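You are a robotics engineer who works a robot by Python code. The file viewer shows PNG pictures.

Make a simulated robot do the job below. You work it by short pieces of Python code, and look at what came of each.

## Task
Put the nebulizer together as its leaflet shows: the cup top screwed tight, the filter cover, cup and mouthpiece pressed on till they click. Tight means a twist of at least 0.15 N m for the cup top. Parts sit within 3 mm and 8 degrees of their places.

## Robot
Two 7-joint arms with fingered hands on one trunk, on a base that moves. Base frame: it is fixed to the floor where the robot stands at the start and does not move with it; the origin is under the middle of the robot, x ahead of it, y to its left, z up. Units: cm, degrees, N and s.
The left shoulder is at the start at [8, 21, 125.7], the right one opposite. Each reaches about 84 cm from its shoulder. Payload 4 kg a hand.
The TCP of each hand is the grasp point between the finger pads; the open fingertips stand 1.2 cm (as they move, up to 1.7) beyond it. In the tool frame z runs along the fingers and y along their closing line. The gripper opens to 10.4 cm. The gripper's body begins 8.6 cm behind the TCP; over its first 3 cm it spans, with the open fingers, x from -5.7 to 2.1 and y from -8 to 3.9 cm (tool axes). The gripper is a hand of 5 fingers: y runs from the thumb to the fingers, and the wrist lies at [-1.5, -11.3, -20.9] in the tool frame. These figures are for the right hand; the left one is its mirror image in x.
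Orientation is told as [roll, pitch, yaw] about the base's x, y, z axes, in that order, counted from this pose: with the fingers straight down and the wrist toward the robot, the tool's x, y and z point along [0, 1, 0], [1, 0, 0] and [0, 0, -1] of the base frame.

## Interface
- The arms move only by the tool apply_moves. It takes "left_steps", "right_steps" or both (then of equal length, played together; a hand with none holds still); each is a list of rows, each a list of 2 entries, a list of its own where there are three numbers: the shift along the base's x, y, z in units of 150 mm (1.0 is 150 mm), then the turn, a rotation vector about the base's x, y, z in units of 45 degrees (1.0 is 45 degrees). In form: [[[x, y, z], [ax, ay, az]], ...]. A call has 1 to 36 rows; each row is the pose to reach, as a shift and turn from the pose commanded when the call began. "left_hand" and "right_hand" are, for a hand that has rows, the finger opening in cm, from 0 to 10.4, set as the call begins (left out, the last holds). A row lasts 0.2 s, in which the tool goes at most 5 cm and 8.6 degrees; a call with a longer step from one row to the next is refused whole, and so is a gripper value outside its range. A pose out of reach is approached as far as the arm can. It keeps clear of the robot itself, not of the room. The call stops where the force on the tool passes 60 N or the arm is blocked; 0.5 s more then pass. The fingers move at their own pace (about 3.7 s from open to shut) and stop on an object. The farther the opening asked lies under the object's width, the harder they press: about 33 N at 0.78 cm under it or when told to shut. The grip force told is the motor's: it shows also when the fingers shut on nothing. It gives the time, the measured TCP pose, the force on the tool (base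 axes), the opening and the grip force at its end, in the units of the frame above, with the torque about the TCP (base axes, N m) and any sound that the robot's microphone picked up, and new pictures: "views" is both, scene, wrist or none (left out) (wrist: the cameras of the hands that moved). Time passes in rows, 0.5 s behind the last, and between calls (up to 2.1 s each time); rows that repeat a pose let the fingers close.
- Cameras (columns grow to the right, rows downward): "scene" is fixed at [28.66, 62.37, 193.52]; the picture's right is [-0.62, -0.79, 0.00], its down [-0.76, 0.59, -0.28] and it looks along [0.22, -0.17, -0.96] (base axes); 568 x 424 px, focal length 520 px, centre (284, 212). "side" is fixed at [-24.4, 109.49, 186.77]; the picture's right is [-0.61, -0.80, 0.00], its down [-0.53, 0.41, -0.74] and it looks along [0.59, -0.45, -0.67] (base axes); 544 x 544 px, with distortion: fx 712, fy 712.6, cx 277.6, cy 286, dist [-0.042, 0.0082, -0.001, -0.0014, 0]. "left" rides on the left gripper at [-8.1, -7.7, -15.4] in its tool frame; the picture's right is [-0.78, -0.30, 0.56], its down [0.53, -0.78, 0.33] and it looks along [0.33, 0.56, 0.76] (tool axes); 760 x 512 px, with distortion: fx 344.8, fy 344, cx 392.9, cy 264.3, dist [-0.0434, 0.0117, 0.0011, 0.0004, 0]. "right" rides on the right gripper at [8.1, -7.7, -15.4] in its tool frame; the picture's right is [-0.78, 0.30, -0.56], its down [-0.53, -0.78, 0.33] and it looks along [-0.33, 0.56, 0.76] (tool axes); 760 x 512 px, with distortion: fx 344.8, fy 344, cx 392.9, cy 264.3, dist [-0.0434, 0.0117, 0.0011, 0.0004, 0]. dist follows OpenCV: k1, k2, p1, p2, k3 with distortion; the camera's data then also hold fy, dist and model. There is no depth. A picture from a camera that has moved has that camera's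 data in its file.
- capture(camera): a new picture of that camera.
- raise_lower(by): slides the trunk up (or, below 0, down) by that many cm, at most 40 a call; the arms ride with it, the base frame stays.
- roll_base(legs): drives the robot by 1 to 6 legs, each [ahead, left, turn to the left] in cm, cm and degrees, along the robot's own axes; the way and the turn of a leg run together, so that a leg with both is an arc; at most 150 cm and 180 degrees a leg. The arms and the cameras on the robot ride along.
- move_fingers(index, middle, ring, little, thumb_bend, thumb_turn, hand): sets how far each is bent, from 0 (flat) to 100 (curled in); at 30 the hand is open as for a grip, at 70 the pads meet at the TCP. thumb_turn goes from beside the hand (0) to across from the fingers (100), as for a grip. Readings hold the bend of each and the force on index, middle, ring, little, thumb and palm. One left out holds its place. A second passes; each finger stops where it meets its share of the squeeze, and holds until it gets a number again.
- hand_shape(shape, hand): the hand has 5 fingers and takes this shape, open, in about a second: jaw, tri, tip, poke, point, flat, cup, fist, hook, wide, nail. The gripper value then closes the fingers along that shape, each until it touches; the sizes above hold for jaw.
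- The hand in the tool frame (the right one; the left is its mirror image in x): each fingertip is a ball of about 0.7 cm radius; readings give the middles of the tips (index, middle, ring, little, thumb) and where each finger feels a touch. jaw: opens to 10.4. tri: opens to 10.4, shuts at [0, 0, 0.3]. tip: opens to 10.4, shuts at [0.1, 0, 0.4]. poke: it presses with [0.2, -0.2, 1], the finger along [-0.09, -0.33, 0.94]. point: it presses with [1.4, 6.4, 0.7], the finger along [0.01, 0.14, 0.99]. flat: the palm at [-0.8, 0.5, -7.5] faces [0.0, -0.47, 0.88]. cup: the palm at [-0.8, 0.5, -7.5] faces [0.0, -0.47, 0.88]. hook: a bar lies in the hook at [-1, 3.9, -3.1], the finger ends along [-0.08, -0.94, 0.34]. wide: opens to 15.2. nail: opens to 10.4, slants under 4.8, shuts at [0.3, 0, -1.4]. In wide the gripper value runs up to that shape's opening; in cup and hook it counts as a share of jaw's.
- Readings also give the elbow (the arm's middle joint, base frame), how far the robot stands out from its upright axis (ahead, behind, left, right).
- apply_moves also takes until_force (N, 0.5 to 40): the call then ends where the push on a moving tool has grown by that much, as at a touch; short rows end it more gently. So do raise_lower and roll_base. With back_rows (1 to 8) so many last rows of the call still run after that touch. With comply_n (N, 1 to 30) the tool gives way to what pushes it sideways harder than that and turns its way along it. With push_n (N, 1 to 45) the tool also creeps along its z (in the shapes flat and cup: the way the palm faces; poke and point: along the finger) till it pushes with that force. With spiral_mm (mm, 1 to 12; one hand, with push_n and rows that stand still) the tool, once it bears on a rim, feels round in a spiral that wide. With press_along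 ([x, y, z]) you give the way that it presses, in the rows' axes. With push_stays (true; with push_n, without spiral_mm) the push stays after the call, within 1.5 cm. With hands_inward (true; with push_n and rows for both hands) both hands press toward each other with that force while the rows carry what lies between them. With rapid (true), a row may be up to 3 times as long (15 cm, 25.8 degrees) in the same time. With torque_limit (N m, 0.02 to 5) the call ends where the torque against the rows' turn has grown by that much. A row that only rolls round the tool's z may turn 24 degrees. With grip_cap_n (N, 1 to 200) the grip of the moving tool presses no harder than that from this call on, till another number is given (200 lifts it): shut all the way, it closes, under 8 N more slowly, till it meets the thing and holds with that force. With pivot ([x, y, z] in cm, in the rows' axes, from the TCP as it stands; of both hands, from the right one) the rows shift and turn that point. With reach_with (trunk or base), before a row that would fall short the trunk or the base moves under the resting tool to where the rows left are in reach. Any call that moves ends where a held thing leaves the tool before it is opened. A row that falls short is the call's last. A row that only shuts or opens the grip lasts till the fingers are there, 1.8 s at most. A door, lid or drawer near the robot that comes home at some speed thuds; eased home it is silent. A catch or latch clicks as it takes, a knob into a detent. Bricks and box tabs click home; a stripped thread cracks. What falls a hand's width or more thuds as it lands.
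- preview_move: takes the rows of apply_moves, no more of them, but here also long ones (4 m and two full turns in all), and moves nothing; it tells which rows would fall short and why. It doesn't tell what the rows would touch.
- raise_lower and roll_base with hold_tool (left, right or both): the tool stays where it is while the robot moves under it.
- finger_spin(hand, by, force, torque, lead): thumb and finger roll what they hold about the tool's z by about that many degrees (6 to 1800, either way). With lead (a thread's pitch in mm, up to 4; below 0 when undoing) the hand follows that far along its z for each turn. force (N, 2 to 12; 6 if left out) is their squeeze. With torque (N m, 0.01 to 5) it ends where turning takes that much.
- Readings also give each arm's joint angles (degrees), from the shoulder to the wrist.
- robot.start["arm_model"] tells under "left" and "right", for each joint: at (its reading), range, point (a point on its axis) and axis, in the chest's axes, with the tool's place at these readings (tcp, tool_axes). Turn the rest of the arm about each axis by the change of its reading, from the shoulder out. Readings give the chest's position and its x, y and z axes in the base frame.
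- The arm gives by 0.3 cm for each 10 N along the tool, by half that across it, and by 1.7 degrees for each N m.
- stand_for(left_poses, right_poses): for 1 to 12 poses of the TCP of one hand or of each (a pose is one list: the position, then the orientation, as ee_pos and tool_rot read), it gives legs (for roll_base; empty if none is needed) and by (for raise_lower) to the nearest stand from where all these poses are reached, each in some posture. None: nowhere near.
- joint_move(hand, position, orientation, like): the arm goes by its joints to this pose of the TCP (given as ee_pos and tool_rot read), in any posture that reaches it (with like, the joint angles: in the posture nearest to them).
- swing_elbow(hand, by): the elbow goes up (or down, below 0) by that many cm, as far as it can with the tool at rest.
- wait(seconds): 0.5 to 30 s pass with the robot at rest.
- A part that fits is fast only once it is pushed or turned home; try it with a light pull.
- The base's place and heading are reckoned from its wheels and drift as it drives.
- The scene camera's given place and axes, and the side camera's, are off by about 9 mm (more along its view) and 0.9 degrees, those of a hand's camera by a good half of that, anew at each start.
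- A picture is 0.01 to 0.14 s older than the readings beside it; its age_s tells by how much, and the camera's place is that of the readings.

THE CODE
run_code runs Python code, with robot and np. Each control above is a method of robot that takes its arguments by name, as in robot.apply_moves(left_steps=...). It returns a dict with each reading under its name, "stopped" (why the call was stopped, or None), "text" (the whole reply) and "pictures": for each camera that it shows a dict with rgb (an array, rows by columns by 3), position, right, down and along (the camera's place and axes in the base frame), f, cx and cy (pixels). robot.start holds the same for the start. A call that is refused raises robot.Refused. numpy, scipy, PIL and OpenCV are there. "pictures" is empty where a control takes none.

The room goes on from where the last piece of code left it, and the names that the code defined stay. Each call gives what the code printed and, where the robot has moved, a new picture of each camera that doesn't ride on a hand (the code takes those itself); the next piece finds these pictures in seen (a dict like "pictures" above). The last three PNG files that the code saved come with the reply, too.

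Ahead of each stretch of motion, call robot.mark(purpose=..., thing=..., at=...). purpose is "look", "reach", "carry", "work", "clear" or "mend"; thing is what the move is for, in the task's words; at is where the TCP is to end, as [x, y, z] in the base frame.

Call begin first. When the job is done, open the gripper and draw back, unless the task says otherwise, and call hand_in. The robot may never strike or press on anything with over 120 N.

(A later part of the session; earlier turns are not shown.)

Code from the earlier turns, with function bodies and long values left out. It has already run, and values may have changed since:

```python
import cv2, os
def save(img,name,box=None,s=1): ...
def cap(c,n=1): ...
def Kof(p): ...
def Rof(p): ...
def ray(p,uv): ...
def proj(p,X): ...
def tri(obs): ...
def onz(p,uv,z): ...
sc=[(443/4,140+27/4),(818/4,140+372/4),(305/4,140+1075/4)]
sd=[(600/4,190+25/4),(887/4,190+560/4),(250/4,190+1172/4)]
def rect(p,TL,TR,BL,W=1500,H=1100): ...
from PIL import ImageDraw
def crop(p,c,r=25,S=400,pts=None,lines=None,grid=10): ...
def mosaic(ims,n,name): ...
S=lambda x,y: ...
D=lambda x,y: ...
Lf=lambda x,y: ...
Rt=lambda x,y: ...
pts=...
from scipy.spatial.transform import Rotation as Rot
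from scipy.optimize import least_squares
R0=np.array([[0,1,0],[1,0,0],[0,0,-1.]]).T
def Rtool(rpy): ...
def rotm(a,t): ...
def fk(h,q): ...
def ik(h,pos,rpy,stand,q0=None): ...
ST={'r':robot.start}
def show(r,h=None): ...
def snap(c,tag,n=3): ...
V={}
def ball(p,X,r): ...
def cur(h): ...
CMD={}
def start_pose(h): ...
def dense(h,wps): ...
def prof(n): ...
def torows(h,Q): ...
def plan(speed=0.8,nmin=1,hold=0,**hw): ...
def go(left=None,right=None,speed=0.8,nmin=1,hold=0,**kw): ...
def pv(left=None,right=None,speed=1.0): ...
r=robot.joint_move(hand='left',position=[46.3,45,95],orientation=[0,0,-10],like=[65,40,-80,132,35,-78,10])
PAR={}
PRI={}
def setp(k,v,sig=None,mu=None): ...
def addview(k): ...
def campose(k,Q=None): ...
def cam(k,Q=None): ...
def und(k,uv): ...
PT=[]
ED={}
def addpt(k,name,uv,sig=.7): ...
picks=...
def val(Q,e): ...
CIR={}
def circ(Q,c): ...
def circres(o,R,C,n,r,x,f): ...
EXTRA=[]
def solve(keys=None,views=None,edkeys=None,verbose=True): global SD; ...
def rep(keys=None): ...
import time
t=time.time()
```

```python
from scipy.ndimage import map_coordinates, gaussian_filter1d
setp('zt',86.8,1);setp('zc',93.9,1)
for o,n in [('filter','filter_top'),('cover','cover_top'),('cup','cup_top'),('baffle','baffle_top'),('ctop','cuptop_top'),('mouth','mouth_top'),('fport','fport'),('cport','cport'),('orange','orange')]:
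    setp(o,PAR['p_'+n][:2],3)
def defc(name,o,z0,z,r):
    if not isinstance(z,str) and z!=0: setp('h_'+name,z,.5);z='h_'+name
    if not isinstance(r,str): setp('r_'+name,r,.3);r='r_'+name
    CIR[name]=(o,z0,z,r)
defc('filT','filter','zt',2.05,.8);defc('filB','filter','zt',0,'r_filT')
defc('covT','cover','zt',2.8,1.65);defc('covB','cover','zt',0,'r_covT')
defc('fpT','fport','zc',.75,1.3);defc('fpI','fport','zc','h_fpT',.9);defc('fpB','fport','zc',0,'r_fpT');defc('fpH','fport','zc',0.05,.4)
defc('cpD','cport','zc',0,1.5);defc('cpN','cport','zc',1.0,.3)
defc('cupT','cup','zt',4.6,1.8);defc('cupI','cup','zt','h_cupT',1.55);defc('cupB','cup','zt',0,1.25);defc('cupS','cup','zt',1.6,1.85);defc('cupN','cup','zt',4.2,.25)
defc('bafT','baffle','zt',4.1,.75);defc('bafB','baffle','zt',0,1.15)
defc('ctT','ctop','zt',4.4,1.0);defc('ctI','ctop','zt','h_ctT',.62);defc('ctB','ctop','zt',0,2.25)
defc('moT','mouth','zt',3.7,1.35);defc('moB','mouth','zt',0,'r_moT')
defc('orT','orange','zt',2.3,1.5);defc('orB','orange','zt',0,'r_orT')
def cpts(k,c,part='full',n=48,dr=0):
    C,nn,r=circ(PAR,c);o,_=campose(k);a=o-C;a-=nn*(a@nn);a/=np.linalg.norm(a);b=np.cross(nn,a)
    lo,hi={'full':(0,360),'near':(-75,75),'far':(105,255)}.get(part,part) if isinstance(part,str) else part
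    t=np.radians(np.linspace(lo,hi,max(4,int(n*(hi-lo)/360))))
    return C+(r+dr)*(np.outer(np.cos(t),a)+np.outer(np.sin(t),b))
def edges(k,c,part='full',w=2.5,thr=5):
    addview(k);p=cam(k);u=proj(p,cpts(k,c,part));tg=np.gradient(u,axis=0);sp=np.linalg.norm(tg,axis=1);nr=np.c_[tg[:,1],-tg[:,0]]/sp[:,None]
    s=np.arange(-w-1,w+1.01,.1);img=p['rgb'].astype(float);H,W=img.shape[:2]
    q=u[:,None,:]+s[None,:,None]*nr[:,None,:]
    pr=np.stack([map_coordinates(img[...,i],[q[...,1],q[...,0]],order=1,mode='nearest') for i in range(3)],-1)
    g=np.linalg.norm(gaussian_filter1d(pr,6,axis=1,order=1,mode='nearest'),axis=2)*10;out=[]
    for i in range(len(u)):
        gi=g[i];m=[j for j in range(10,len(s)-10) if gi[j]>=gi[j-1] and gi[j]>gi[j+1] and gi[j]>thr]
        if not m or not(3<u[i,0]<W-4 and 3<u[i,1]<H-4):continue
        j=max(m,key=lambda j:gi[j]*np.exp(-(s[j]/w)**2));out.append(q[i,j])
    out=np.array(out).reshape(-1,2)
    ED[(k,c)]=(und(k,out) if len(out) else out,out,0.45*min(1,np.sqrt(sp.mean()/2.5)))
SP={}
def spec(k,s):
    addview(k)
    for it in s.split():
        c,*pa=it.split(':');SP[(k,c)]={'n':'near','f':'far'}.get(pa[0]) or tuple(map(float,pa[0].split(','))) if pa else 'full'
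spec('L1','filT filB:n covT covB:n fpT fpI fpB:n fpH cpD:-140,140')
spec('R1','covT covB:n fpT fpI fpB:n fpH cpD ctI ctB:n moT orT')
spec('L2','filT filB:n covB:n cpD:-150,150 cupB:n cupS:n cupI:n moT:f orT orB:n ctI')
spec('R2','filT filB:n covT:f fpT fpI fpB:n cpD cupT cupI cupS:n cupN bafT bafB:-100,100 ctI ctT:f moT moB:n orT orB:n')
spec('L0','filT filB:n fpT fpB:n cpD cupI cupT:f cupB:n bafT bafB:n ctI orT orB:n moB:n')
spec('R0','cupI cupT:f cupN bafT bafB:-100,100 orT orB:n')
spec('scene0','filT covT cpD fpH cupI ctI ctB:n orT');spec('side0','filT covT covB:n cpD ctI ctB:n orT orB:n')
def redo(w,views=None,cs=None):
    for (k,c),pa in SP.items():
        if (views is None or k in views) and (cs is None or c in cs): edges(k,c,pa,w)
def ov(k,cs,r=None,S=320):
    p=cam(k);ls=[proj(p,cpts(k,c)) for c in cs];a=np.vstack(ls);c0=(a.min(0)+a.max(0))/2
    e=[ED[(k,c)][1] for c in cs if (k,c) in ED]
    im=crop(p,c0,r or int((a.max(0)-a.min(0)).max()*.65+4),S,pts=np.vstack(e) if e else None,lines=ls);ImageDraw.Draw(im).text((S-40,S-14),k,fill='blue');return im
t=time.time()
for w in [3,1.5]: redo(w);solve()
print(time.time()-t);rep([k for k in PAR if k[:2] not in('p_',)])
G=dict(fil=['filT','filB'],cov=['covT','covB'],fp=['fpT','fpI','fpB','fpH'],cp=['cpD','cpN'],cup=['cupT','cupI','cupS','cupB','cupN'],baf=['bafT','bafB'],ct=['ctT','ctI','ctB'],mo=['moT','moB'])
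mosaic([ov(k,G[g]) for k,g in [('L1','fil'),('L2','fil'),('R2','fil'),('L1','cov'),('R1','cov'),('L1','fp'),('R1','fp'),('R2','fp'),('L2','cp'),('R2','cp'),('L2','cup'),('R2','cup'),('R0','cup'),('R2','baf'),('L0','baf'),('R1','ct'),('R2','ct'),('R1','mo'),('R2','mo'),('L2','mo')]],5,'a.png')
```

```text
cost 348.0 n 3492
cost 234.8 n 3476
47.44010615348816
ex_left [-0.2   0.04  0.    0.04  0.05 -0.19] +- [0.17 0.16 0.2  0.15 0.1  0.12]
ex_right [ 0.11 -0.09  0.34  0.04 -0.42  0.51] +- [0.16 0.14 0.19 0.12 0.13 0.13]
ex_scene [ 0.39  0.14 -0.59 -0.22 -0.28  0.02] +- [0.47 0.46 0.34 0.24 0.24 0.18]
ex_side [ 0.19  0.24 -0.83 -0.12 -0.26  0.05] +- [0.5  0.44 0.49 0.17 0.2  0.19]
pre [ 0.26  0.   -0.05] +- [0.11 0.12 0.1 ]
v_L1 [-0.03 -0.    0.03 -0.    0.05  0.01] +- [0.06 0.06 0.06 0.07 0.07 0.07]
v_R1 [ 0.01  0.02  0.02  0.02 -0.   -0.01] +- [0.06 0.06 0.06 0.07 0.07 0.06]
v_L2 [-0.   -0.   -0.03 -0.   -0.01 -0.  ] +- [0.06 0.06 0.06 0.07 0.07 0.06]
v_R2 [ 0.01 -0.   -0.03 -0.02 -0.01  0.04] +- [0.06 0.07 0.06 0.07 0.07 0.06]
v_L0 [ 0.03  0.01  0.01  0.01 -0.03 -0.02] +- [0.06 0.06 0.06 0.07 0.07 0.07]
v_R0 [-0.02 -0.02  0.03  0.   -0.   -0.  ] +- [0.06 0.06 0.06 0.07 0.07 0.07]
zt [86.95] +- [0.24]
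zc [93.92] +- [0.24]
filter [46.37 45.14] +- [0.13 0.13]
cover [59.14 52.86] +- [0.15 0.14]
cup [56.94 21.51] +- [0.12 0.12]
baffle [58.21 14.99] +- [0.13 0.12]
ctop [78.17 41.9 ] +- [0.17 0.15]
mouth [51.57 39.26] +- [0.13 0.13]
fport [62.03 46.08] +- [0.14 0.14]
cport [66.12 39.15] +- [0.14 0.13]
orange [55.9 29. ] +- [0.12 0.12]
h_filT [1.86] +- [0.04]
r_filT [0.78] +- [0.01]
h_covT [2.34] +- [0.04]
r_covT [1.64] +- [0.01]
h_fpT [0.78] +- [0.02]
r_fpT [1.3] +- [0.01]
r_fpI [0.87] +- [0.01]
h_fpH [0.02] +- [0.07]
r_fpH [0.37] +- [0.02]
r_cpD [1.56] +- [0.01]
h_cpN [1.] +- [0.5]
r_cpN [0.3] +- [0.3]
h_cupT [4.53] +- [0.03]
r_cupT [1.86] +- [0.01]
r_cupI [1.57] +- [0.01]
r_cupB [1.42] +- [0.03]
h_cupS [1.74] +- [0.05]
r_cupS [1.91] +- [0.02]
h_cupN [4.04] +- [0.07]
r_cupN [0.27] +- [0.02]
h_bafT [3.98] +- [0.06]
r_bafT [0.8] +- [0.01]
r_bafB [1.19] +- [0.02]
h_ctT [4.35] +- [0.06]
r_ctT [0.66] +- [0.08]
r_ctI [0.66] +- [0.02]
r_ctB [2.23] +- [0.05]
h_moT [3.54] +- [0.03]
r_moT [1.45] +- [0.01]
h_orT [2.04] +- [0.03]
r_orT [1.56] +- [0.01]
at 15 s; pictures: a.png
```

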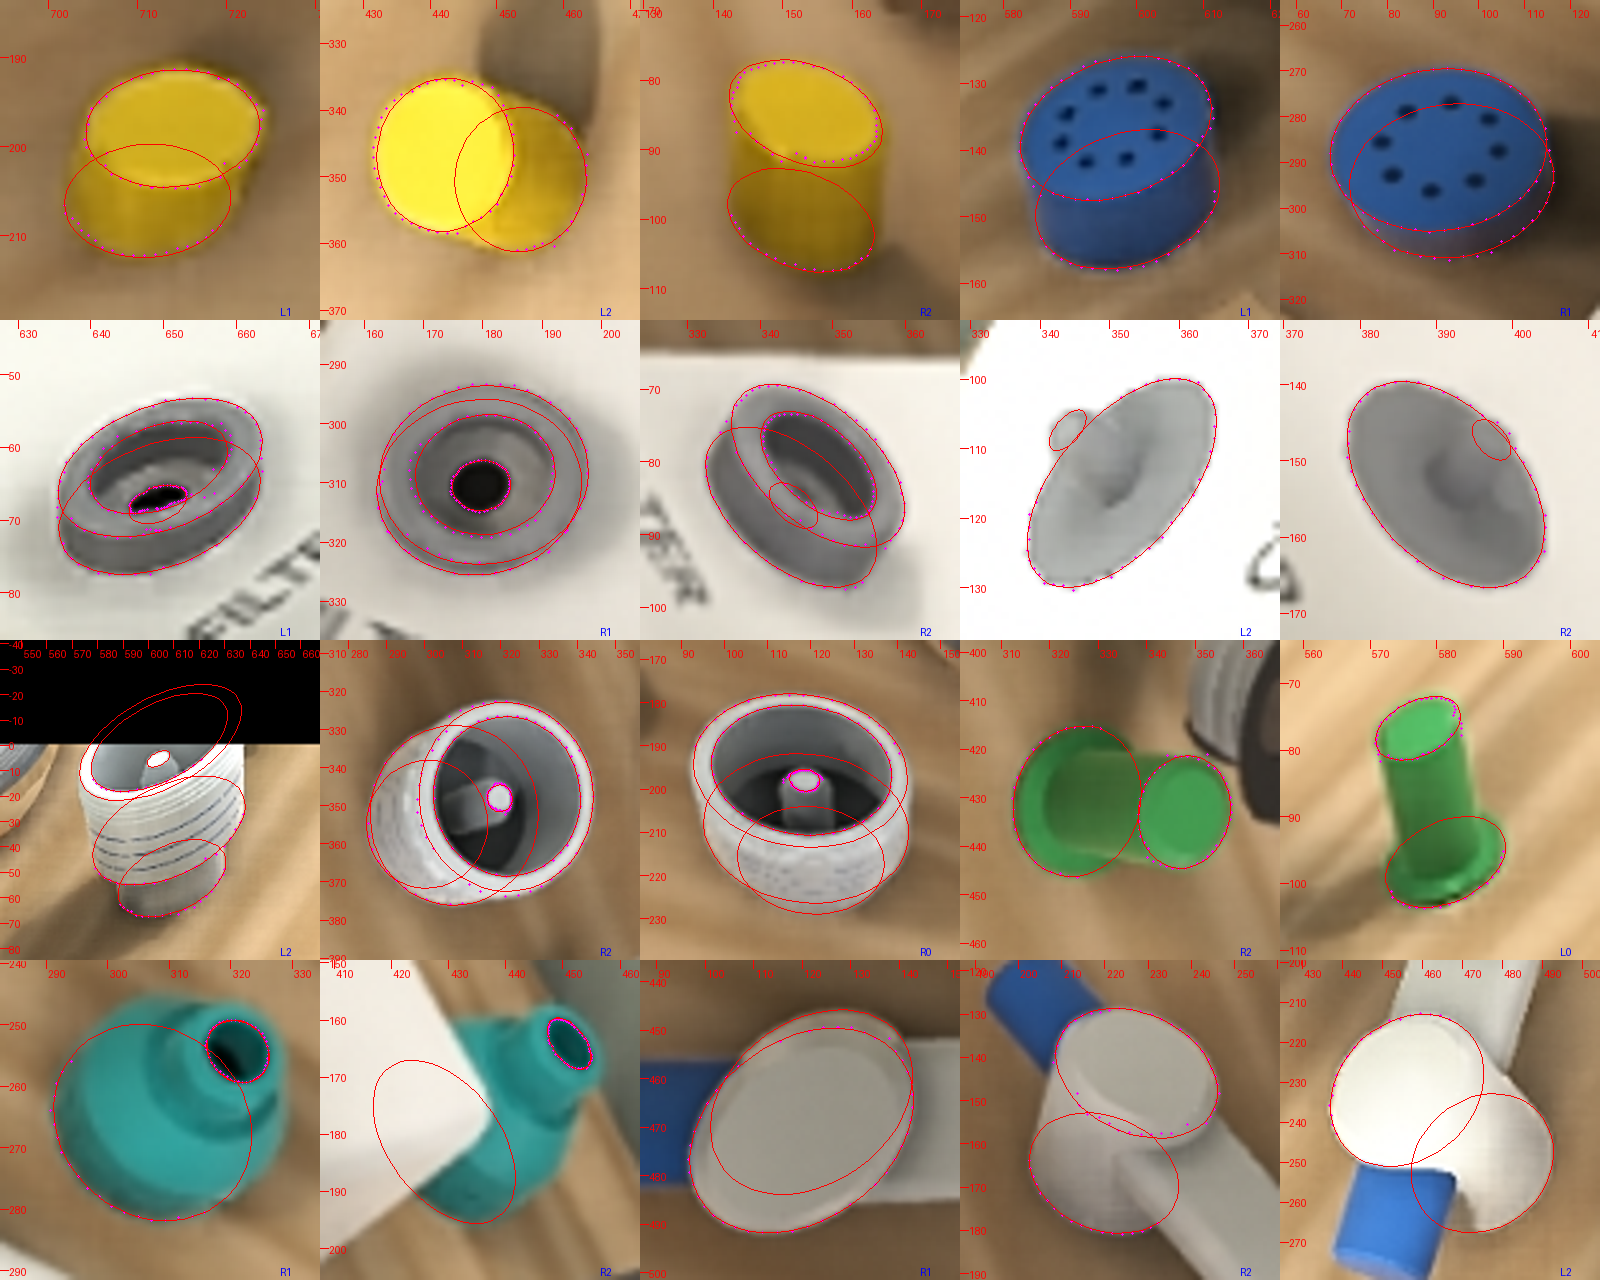

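```python
del SP[('R2','ctT')];del ED[('R2','ctT')];setp('r_ctT',1.05,.3)
SP[('L1','fpH')]='far';edges('L1','fpH','far',1.5)
spec('R2b','filT filB:n covT:f fpT fpI fpB:n cpD cupT cupI cupN bafT ctI moT orT');redo(2,['R2b']);solve(['v_R2b'],['R2b']);rep()
def tipsw(r,h): return np.array(r[h+'_ee_pos'])+np.array(r[h+'_fingertips'])@Rtool(r[h+'_tool_rot']).T
def ovt(k,T,idx,r=45,S=500):
    p=cam(k);return crop(p,proj(p,T[idx].mean(0)),r,S,pts=proj(p,T[[0,1,4]]),lines=[ball(p,t,0.7) for t in T[[0,1,4]]])
TLf=tipsw(ST['r'],'left');TRt=tipsw(ST['r'],'right')
mosaic([ovt('L2',TLf,[0,1]),ovt('L2',TLf,[4]),ovt('R2b',TLf,[0,1]),ovt('R2b',TRt,[0,1]),ovt('R2b',TRt,[4])],3,'a.png')
print(V['R2']['position'],V['R2b']['position'],cam('R2')['position'],cam('R2b')['position'])
```

```text
cost 70.4 n 556
v_R2b [-0.03 -0.1  -0.03 -0.06  0.02  0.01] +- [0.03 0.03 0.02 0.05 0.05 0.03]
[ 45.42  19.43 116.54] [ 45.46  19.21 116.48] [ 45.69992805  19.57579765 116.40753739] [ 45.70643507  19.45708507 116.35357211]
at 15 s; pictures: a.png
```

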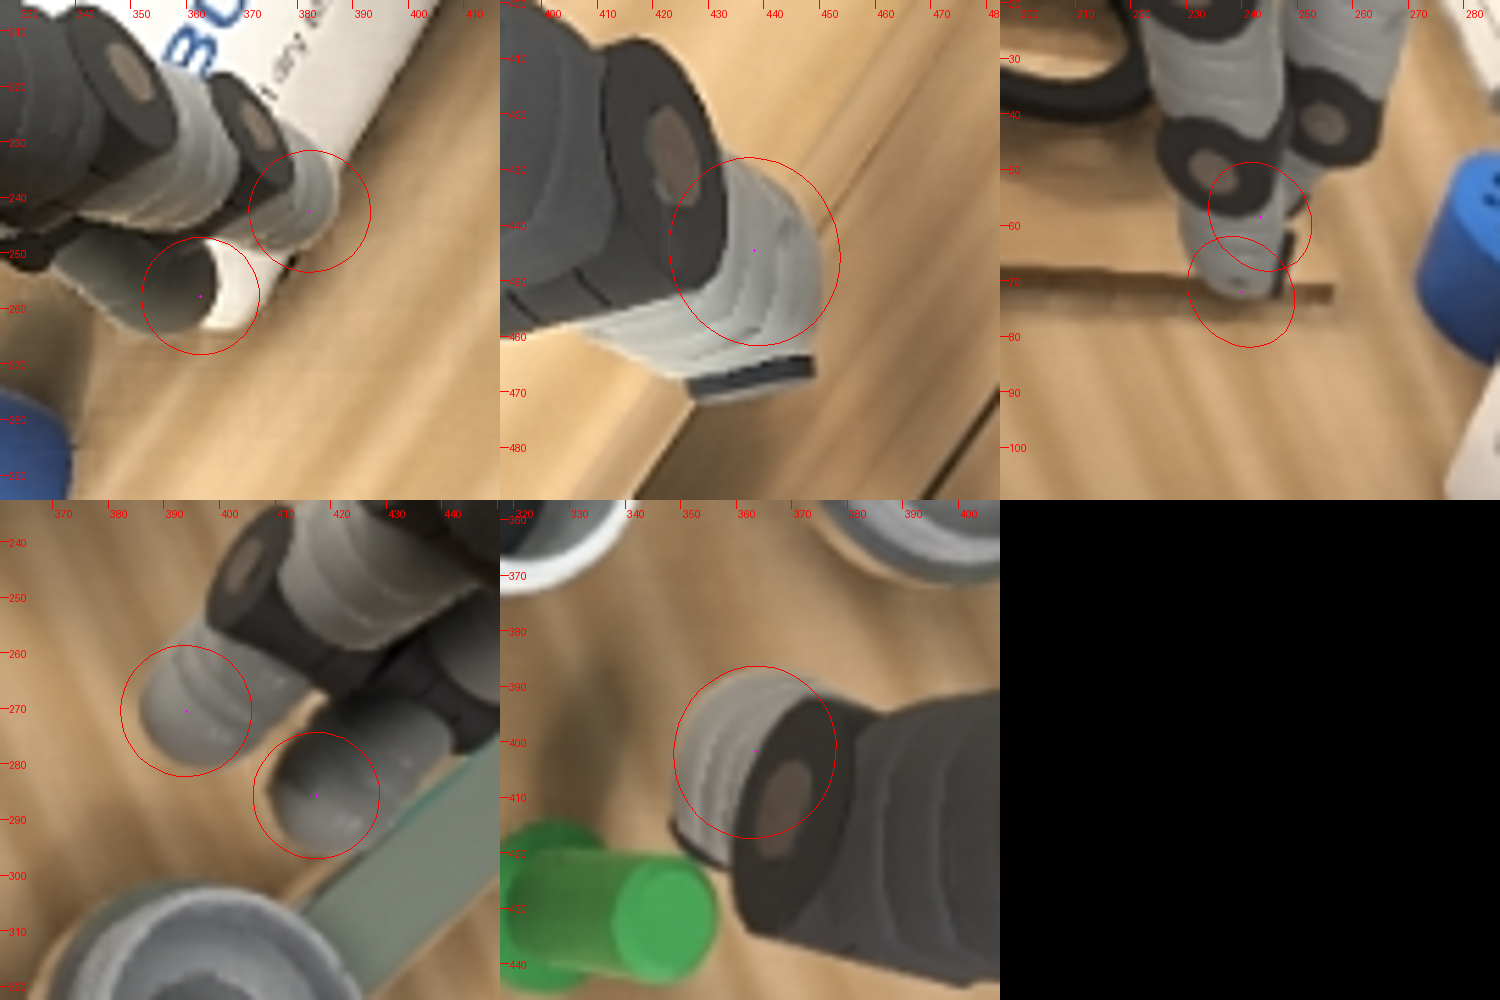

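```python
NOM={'left':(np.array([-8.13,-7.73,-15.42]),np.array([[-.776,-.2952,.5572],[.5343,-.7772,.3325],[.3348,.5557,.761]])),
     'right':(np.array([8.13,-7.73,-15.42]),np.array([[-.776,.2952,-.5572],[-.5343,-.7772,.3325],[-.3348,.5557,.761]]))}
for h in NOM:
    u,_,vt=np.linalg.svd(NOM[h][1]);NOM[h]=(NOM[h][0],u@vt)
def toolpose(k,Q=None):
    Q=Q or PAR;h=V[k]['cam'];o,R=campose(k,Q);e=Q['ex_'+h];on,Rn=NOM[h]
    oc=on+Rn.T@e[:3];Rc=cv2.Rodrigues(np.radians(e[3:]))[0]@Rn
    Rt_=R.T@Rc;return o-Rt_@oc,Rt_
def tipcon(kview,khand,i,uv,sig=1.5):
    u=und(kview,uv)[0]
    def g(Q):
        t,Rr=toolpose(khand,Q);X=t+Rr@V[khand]['tips'][i];o,R=campose(kview,Q);X=R@(X-o);return (X[:2]/X[2]-u)*345/sig
    return g
def tcpcon(k):
    def g(Q):
        t,Rr=toolpose(k,Q);return np.r_[(t-V[k]['tcp'])/.08,Rot.from_matrix(Rr@Rtool(V[k]['rot']).T).as_rotvec(degrees=True)/.1]
    return g
EXTRA[:]=[tipcon('R2b','R2b',0,(396,270.5)),tipcon('R2b','R2b',1,(419.5,286.5)),tipcon('L2','L2',0,(376.5,240.5)),tipcon('L2','L2',1,(354.5,255)),tipcon('R2b','L2',0,(238,65))]+[tcpcon(k) for k in ['L1','R1','L2','R2','R2b']]
t=time.time();solve();print(time.time()-t);rep([k for k in PAR if k[:2] not in('p_','h_','r_')]);print([g(PAR).round(1) for g in EXTRA[:5]]);print(toolpose('L2')[0],toolpose('R2b')[0])
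```

```text
cost 334.4 n 4024
36.034534215927124
ex_left [ 0.11  0.02  0.53  0.11  0.04 -0.16] +- [0.06 0.07 0.1  0.13 0.09 0.09]
ex_right [-0.11 -0.02  0.89 -0.01 -0.39  0.59] +- [0.06 0.06 0.1  0.1  0.11 0.09]
ex_scene [ 0.4   0.12 -0.02 -0.19 -0.24  0.08] +- [0.47 0.46 0.24 0.24 0.24 0.16]
ex_side [ 0.24  0.4  -0.47 -0.04 -0.21  0.11] +- [0.49 0.43 0.42 0.17 0.19 0.17]
pre [ 0.3   0.08 -0.02] +- [0.09 0.11 0.1 ]
v_L1 [-0.09  0.01  0.02  0.04  0.05 -0.01] +- [0.05 0.05 0.05 0.05 0.06 0.05]
v_R1 [-0.01  0.    0.02 -0.01  0.01 -0.04] +- [0.04 0.05 0.04 0.05 0.05 0.05]
v_L2 [-0.06  0.06 -0.    0.06  0.07  0.01] +- [0.04 0.04 0.04 0.06 0.06 0.05]
v_R2 [ 0.07  0.06  0.02  0.01 -0.02  0.04] +- [0.04 0.04 0.04 0.05 0.05 0.04]
v_L0 [ 0.03  0.02  0.    0.01 -0.03 -0.02] +- [0.06 0.06 0.06 0.07 0.07 0.07]
v_R0 [-0.02 -0.02  0.04  0.   -0.01 -0.01] +- [0.06 0.06 0.06 0.07 0.07 0.07]
zt [86.35] +- [0.1]
zc [93.32] +- [0.1]
filter [46.55 45.17] +- [0.07 0.06]
cover [59.31 52.92] +- [0.08 0.07]
cup [57.16 21.57] +- [0.07 0.05]
baffle [58.44 15.05] +- [0.08 0.06]
ctop [78.37 41.99] +- [0.1  0.07]
mouth [51.76 39.3 ] +- [0.07 0.06]
fport [62.22 46.14] +- [0.07 0.06]
cport [66.32 39.22] +- [0.07 0.06]
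orange [56.1  29.05] +- [0.06 0.05]
v_R2b [ 0.03 -0.07 -0.01  0.02  0.01  0.01] +- [0.04 0.04 0.04 0.05 0.05 0.04]
[array([-0.2, -0.7]), array([ 0.1, -0.9]), array([ 0.6, -0.5]), array([2. , 0.3]), array([1.2, 0.2])]
[46.3034804  44.89437889 94.99891284] [ 56.53540396  20.94246004 101.07759038]
at 15 s; pictures: none, as the robot has not moved
```

```python
robot.mark(purpose='reach',thing='filter',at=[46.55,45.17,88.3])
CMD['left']=np.array([46.3,45,95,0,0,-10.])
r=go(left=[[46.55,45.22,91,4],[46.55,45.22,88.3,5]],left_hand=3.2,nmin=10,until_force=4)
snap('left','L3');snap('right','R3');save(V['L3']['rgb'],'a.png',(250,180,600,480),4);save(V['R3']['rgb'],'b.png',(90,10,250,150),6)
```

```text
t 18.9 stopped: None
left pos [46.58, 45.26, 88.24] rot [-0.3, 0.1, 4.7] F [-0.5, -0.1, -1.1] T [-0.01, -0.01, 0.0] gap 3.06 grip 0.1 ff [0.0, 0.0, 0.1, 0.0, 0.0, 0.1]
   q [90.2, 45.3, -129.7, 127.8, 8.9, -65.7, 43.6] elbow [11.28, 63.64, 105.48] tips [[-0.85, 2.27, 0.35], [0.93, 2.18, 0.35], [2.55, -0.75, -5.48], [3.54, -0.9, -6.2], [0.05, -2.41, 0.32]]
{"left joints allow a turn about the tool's z of": [50.0, -80.0]}
at 19 s; pictures: scene, side, a.png, b.png
```

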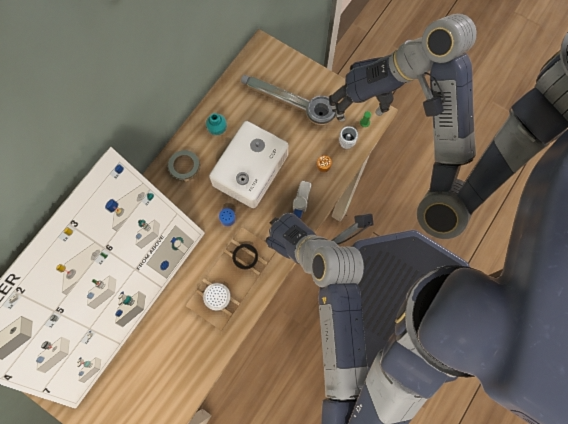

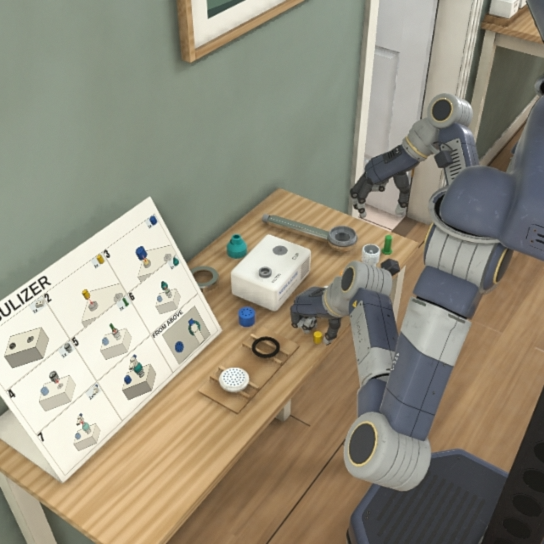

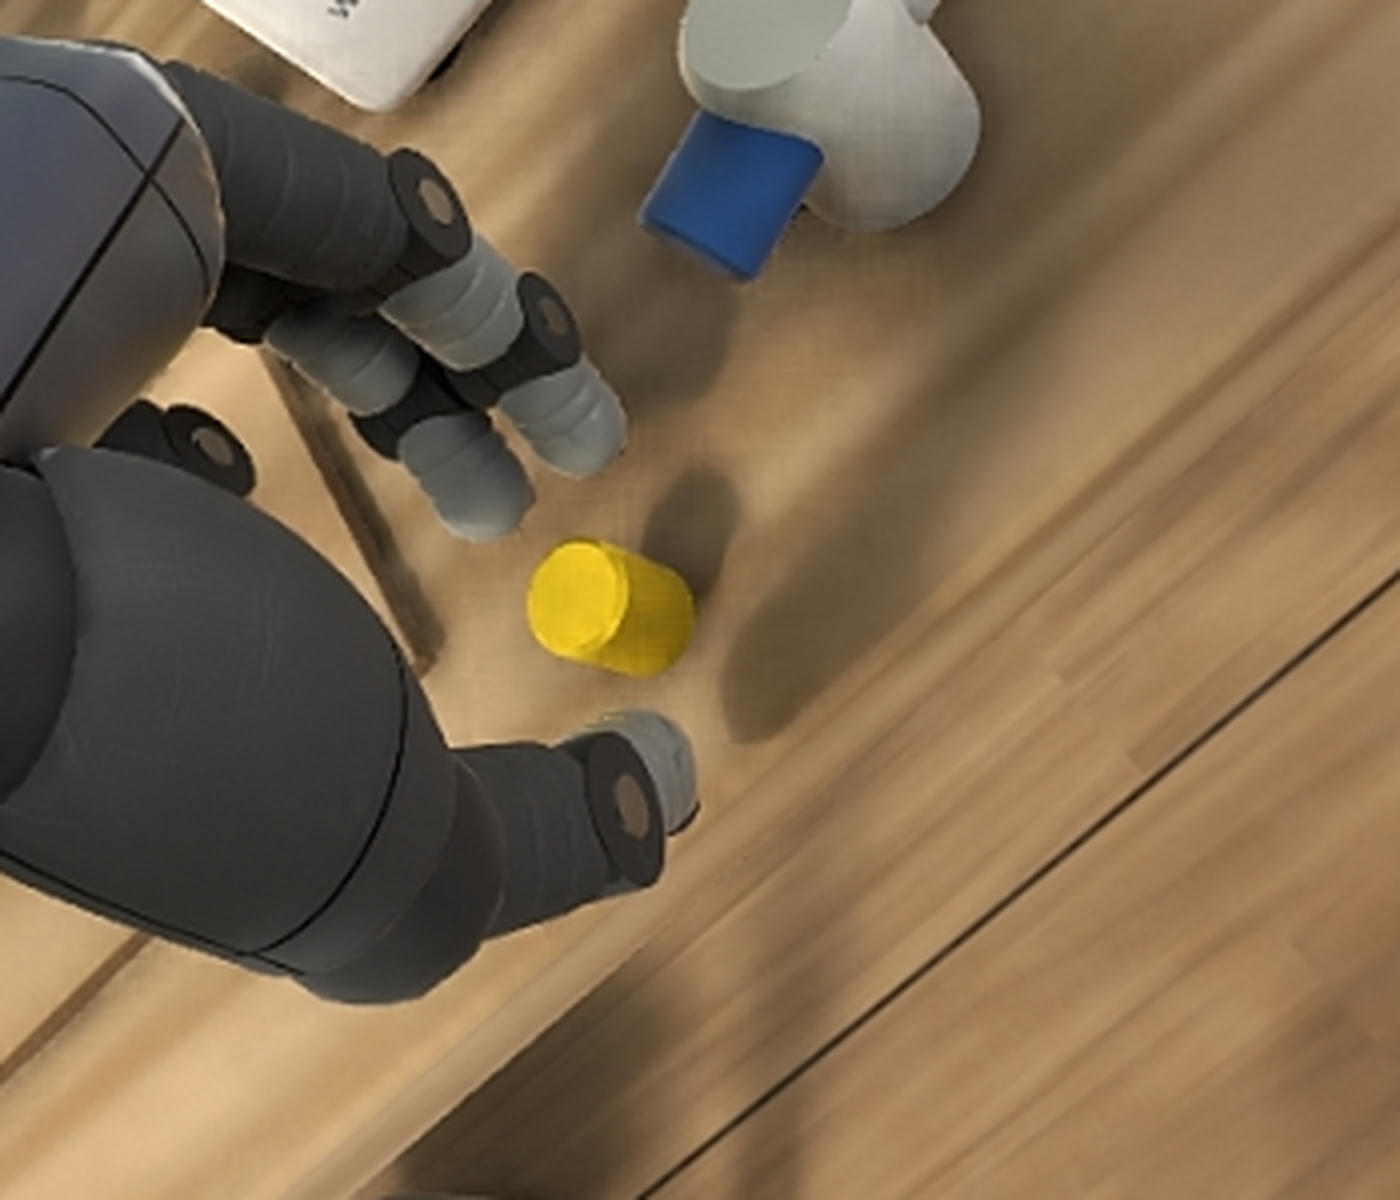

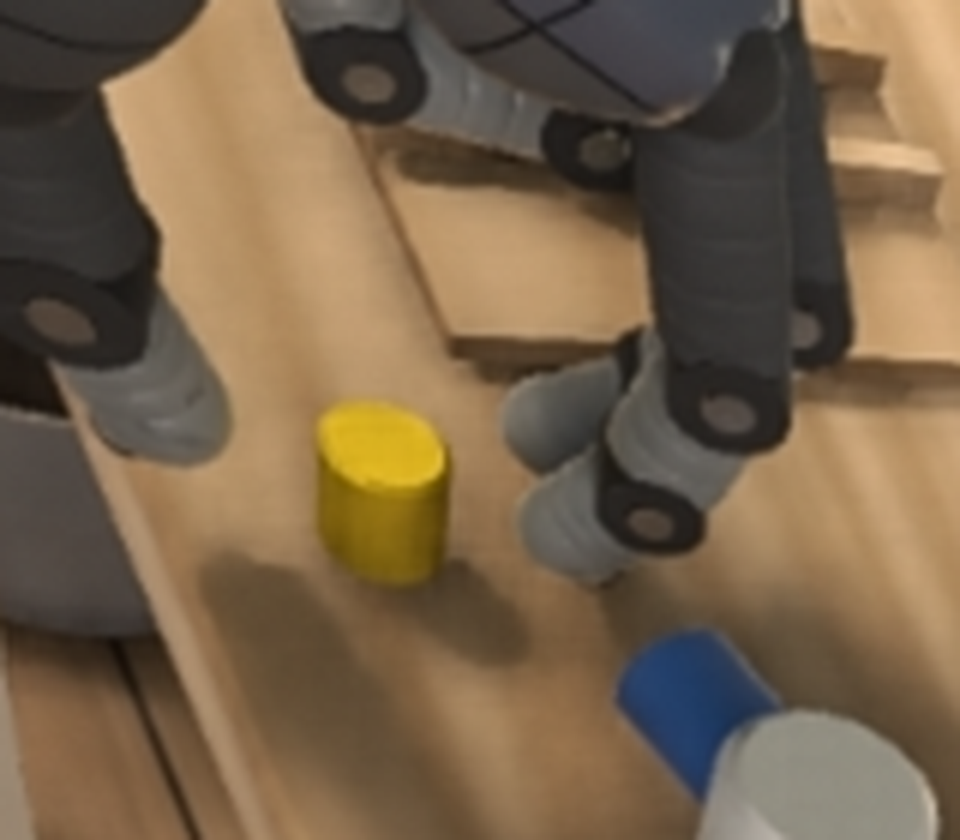

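```python
def reg(k,s,w=(3,1.5)):
    spec(k,s)
    for ww in w: redo(ww,[k]);solve(['v_'+k],[k],verbose=False)
    print(k,PAR['v_'+k].round(2),'tool',toolpose(k)[0].round(2),Rot.from_matrix(toolpose(k)[1]@R0.T).as_euler('xyz',degrees=True).round(2))
EXTRA+= [tcpcon('L3'),tcpcon('R3')]
reg('L3','filT filB:n moT moB:n orT orB:n');reg('R3','filT filB:n covT:f fpT fpI fpB:n cpD cupT cupI cupN bafT ctI moT orT')
for a,b in [((394.5,287.5),(184.5,97)),((370.5,303.7),(180.8,80.3)),((408.2,372),(119.2,77.8))]:
    print(tri([(cam('L3'),a),(cam('R3'),b)]))
print(tipsw(ST['r'],'left').round(2))
T=tipsw(ST['r'],'left');mosaic([ovt('L3',T,[0,1,4],70,700),ovt('R3',T,[0,1,4],60,700)],2,'a.png')
```

```text
L3 [-0.07 -0.03  0.15 -0.    0.01 -0.01] tool [46.57 45.22 88.37] [-0.32  0.07  4.73]
R3 [ 0.05 -0.08 -0.02  0.03  0.04  0.01] tool [ 56.53  20.95 101.08] [1.900e-01 5.000e-02 5.495e+01]
(array([48.8076317 , 44.48387902, 88.24127345]), [[-0.8, -0.3], [-0.3, 0.4]])
(array([48.55376803, 46.16924032, 88.34032781]), [[-0.4, -0.1], [-0.1, 0.2]])
(array([44.23435749, 45.11107759, 88.0060983 ]), [[-0.6, -0.3], [-0.3, 0.3]])
[[48.91 44.6  87.89]
 [48.68 46.36 87.88]
 [45.63 47.77 93.71]
 [45.4  48.75 94.42]
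 [44.17 45.11 87.92]]
at 19 s; pictures: a.png
```

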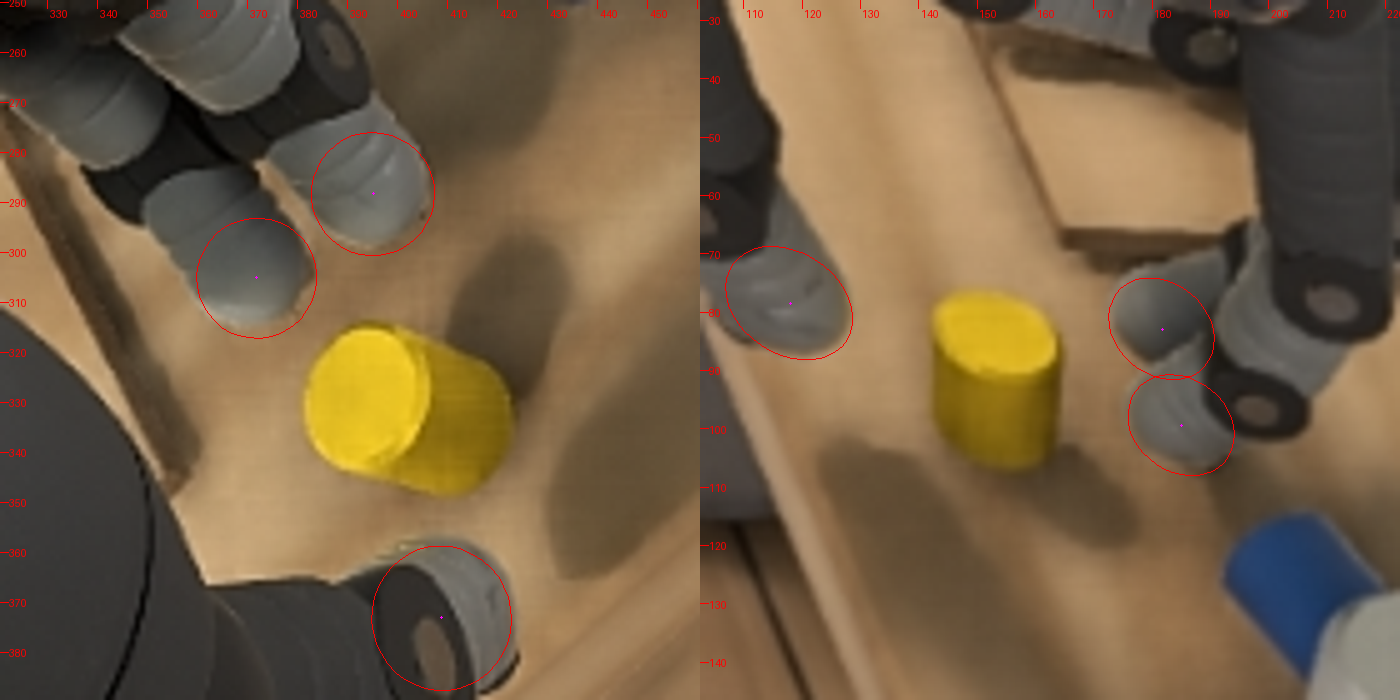

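```python
robot.mark(purpose='reach',thing='filter',at=[46.6,45.18,87.9])
r=go(left=[[46.6,45.18,87.9,5]],left_hand=0,grip_cap_n=7,hold=5)
snap('left','L4');snap('right','R4');print(r['text'][:900])
T=tipsw(ST['r'],'left');mosaic([ovt('L3',T,[0,1,4],70,700)]*0+[crop(V['L4'],(395,330),70,700),crop(V['R4'],(152,88),60,700)],2,'a.png')
```

```text
t 20.6 stopped: None
left pos [46.66, 45.12, 87.91] rot [-0.3, 0.1, 4.7] F [-0.3, -0.3, 2.1] T [0.03, 0.01, 0.03] gap 0.52 grip 5.4 ff [2.1, 4.5, 0.0, 0.0, 6.1, 0.1]
   q [90.2, 45.1, -130.2, 127.1, 8.3, -65.2, 43.8] elbow [10.91, 63.58, 105.21] tips [[-0.9, 0.99, 0.44], [0.74, 1.12, 0.54], [2.48, -0.7, -5.89], [3.54, -0.78, -6.55], [0.0, -1.3, 0.21]]
{'left_mean force': [-0.24, -0.13, 0.31], 'left_touch': [[-0.53, 0.6, 0.32], [0.55, 0.77, 0.44], None, None, [-0.01, -0.73, 0.42]], 'right_mean force': [0.14, -0.02, 0.18], "left joints allow a turn about the tool's z of": [50.0, -80.0]}
time: 20.6
left_ee_pos: [46.66, 45.12, 87.91]
left_tool_rot: [-0.3, 0.1, 4.7]
left_contact_force: [-0.3, -0.3, 2.1]
left_mean force: [-0.24, -0.13, 0.31]
left_ft_torque: [0.03, 0.01, 0.03]
left_finger_gap: 0.52
left_finger_force: 5.4
left_shape: tri
left_bend: [67.0, 66.0, 97.0, 98.0, 68.0, 100.0]
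left_finger forces: [2.1, 4.5, 0.0, 0.0, 6.1, 0.1]
left_fingertips: [[-0.9, 0.99, 0.44], [0.74, 1.12, 0.54], [2.48, -0.7, -5.89], [3.54, -0.78, -6.55], [0.0, -1.3, 0.21]]
left_touch: [[-0.53, 0.6, 0.32], [0.55, 0.77, 0.44], -, -, [-0.01, -0.73, 0.42]]
left_joint angles: [90.2, 45.1, -130.2, 127.1, 8.3, -65.2, 43.8]
left_elbow: [10.91, 63.58, 105.21]
right_ee_pos: [56.54, 20.95, 101.21]
right_tool_rot: [0.2, 0.1, 54.9]
right_contact_force: [-0.5, -0.3, 0.7]
right_mean force: [0.14, -0.02, 0.18]
right_ft_torque: [0.0, -0.03, -0.02]
right_finger_gap: 5.92
right_finger_force: 0.1
right_shape: tri
r
at 21 s; pictures: scene, side, a.png
```

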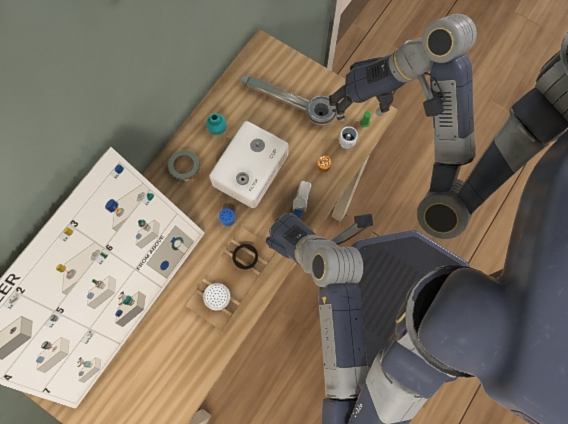

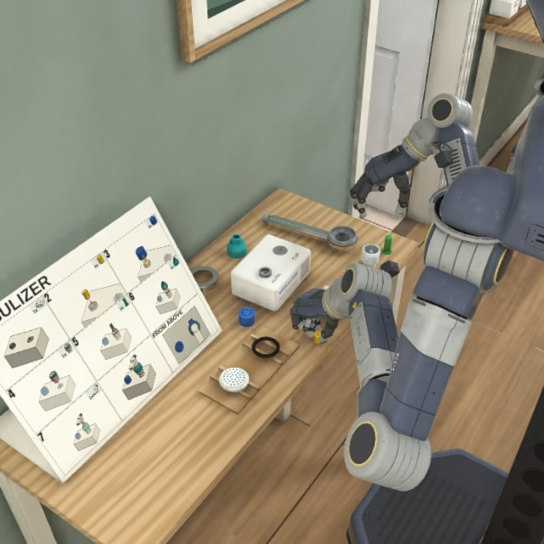

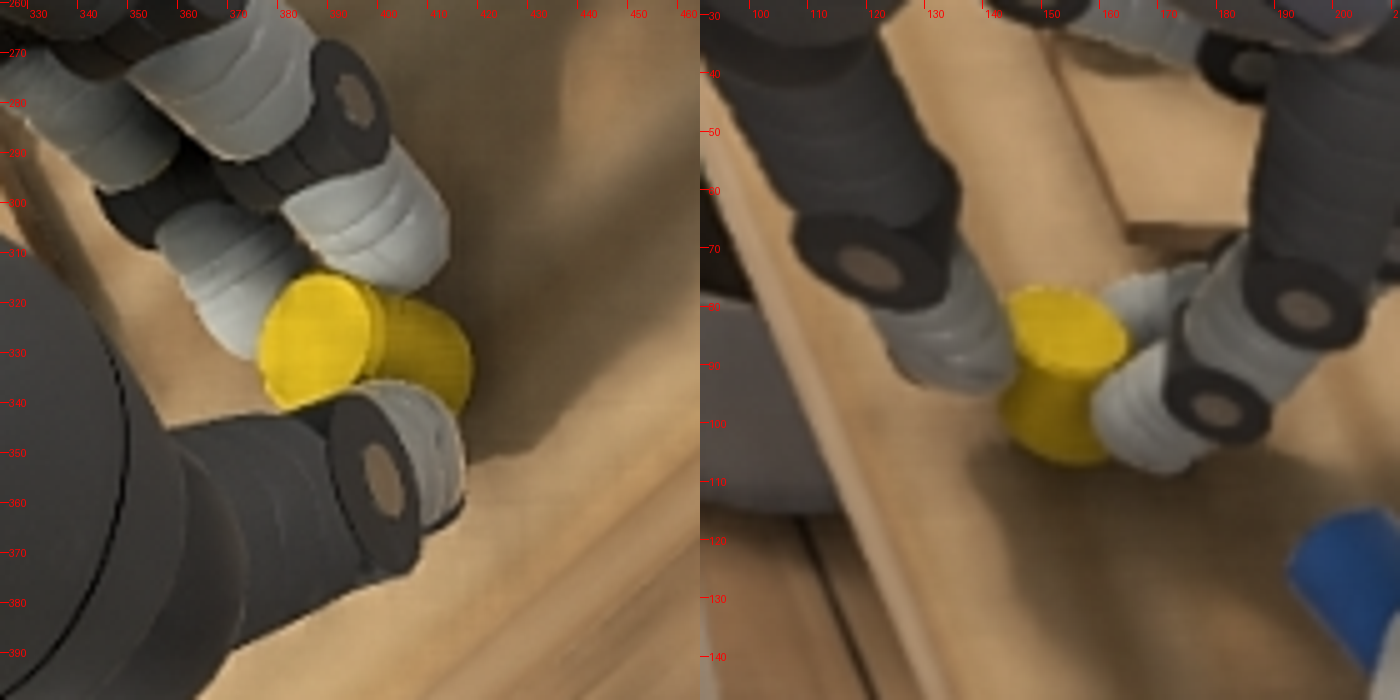

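```python
robot.mark(purpose='carry',thing='filter',at=[62.2,46.14,96.3])
r=go(left=[[46.8,45.2,92,5],[52,45.6,97.5,3],[60.5,46.05,97.6,0],[62.2,46.14,96.3,0]],speed=.7,hold=2)
snap('left','L5');snap('right','R5')
save(V['L5']['rgb'],'b.png',None,1.5)
mosaic([crop(V['L5'],(400,330),50,700),crop(V['R5'],(348,70),40,700)],2,'a.png')
```

```text
t 22.9 stopped: None
left pos [62.08, 46.08, 96.28] rot [-0.3, 0.2, -0.1] F [0.6, -0.3, -1.1] T [-0.02, -0.02, 0.01] gap 0.67 grip 7.0 ff [2.9, 5.7, 0.0, 0.0, 8.0, 0.0]
   q [44.6, 50.1, -77.8, 106.4, 33.5, -78.0, 31.3] elbow [28.31, 64.02, 106.04] tips [[-0.79, 0.93, 0.39], [0.86, 1.08, 0.42], [2.48, -0.37, -6.47], [3.71, -0.51, -7.12], [0.0, -1.3, 0.21]]
{'left_mean force': [0.08, 0.43, 0.58], 'left_touch': [[-0.55, 0.42, 0.43], [0.64, 0.67, 0.39], None, None, [-0.02, -0.73, 0.28]], 'right_mean force': [-0.26, 0.4, -0.27], "left joints allow a turn about the tool's z of": [190.0, -60.0]}
at 23 s; pictures: scene, side, b.png, a.png
```

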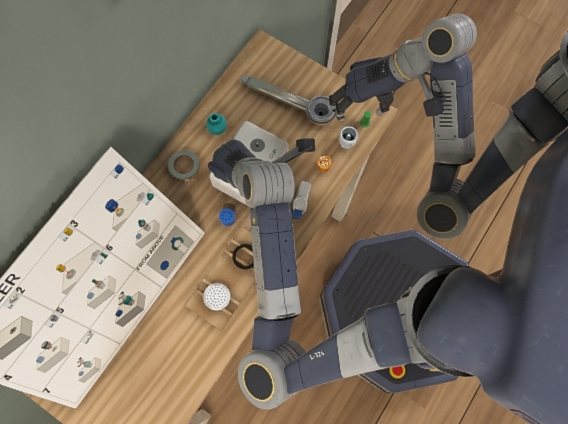

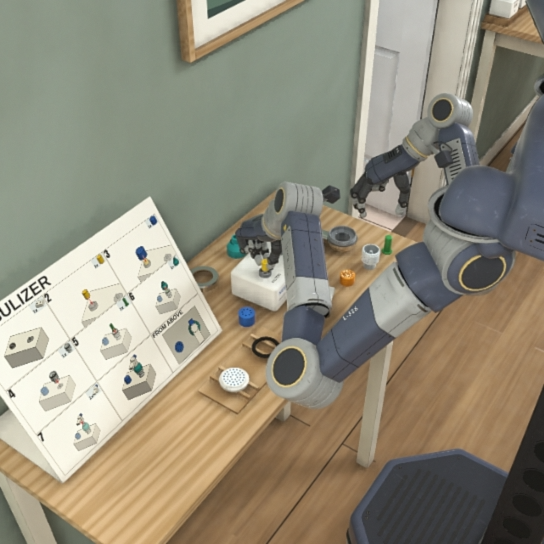

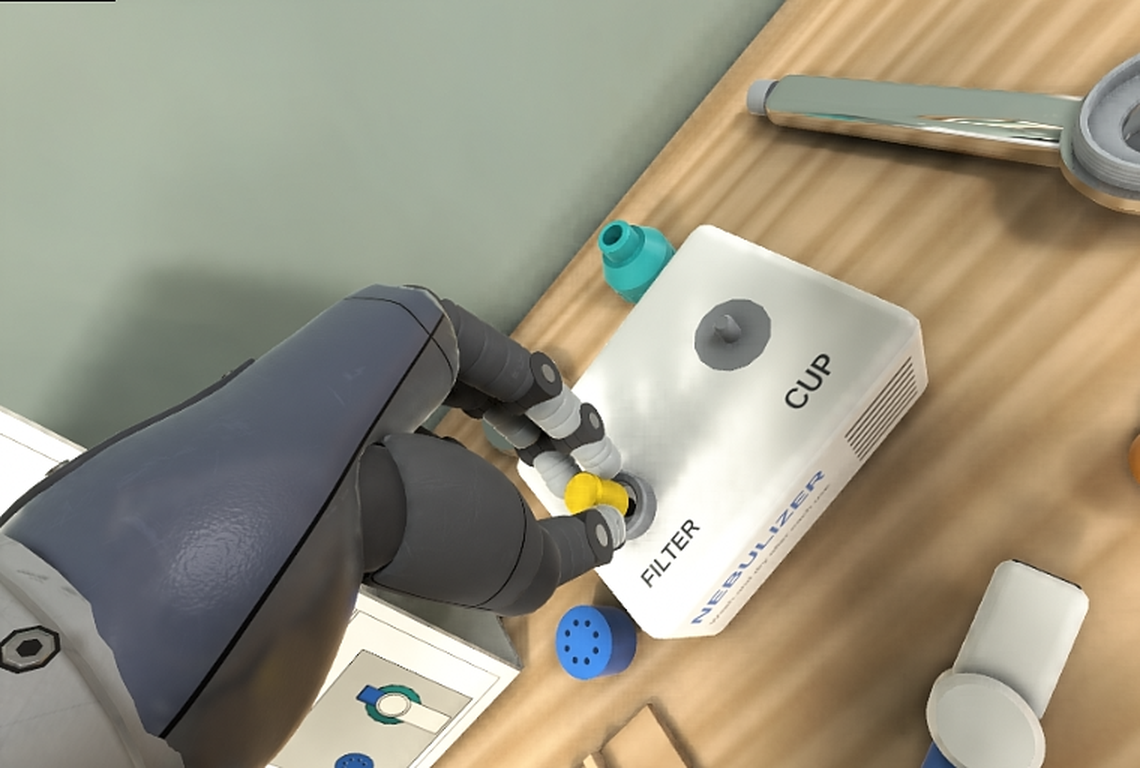

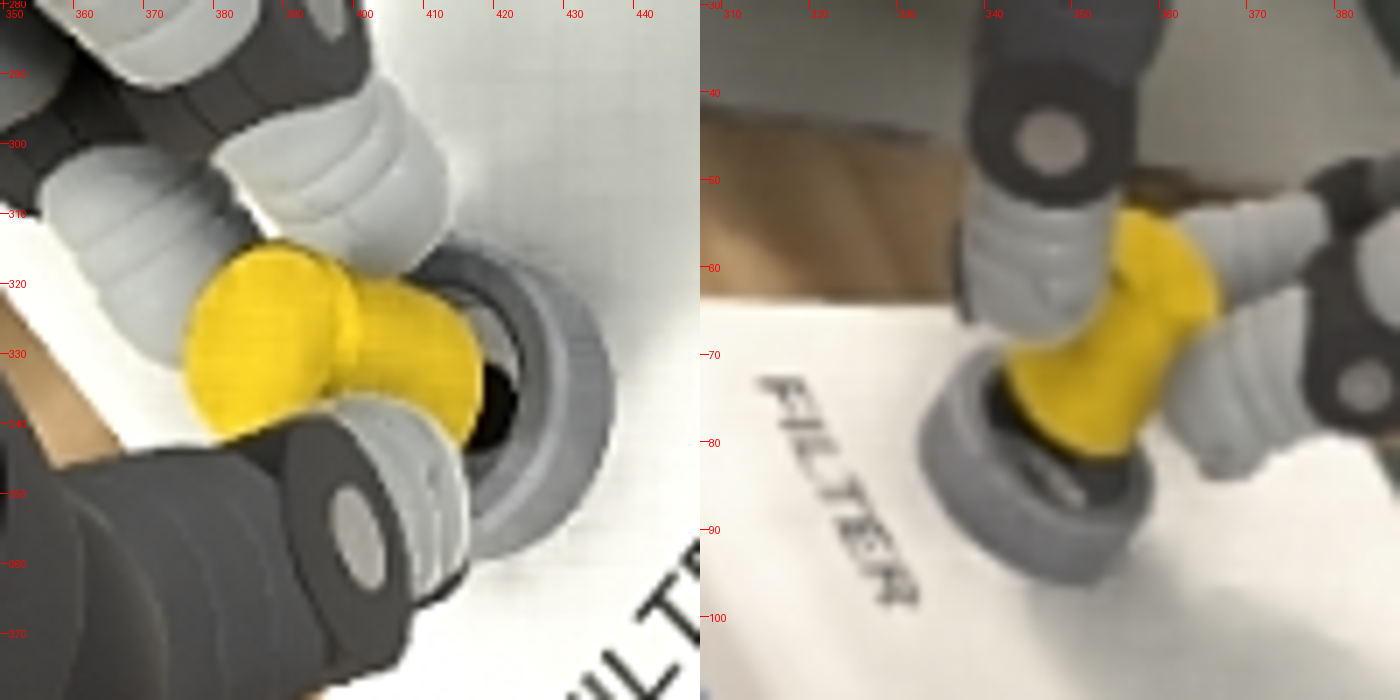

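```python
EXTRA+= [tcpcon('L5'),tcpcon('R5')]
reg('L5','cpD covT covB:n ctI moT fpB:-30,90');reg('R5','covT:f fpB:n fpT:n cpD cupT cupI cupN bafT ctI moT orT')
def held(name,x0,cs,sig=(.3,.3,.2,3,3)):
    setp(name,np.r_[x0,0,0][:5],sig)
    for c in cs:
        _,_,z,r_=CIR[c]
        def f(Q,z=z,r_=r_):
            h=Q[name];n=np.array([np.tan(np.radians(h[3])),np.tan(np.radians(h[4])),1]);n/=np.linalg.norm(n)
            return h[:3]+n*val(Q,z),n,val(Q,r_)
        CIR[name+c]=f
def fith(name,specs,w=(4,2.5,1.5),more=[]):
    ks=[]
    for k,s in specs.items():
        s=' '.join(name+a for a in s.split());spec(k,s);ks+=[(k,a.split(':')[0]) for a in s.split()]
    for ww in w:
        for k,c in ks: edges(k,c,SP[(k,c)],ww)
        solve([name]+more,edkeys=ks,verbose=False)
    rep()
held('H1',[62.1,46.1,94.7],['filT','filB'])
fith('H1',{'L5':'filT:90,220 filB:-10,90','R5':'filT:100,200 filB:-80,80'})
mosaic([ov(k,['H1filT','H1filB','fpI','fpB'],None,700) for k in ['L5','R5']],2,'a.png')
```

```text
L5 [-0.07  0.04 -0.05 -0.02 -0.04  0.01] tool [62.16 46.07 96.3 ] [-0.24  0.19 -0.15]
R5 [ 0.04 -0.08 -0.01  0.02  0.02  0.01] tool [ 56.53  20.93 101.09] [1.800e-01 1.000e-02 5.494e+01]
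H1 [ 6.208e+01  4.607e+01  9.476e+01 -9.000e-02  9.000e-02] +- [0.04 0.04 0.06 1.64 1.6 ]
at 23 s; pictures: a.png
```

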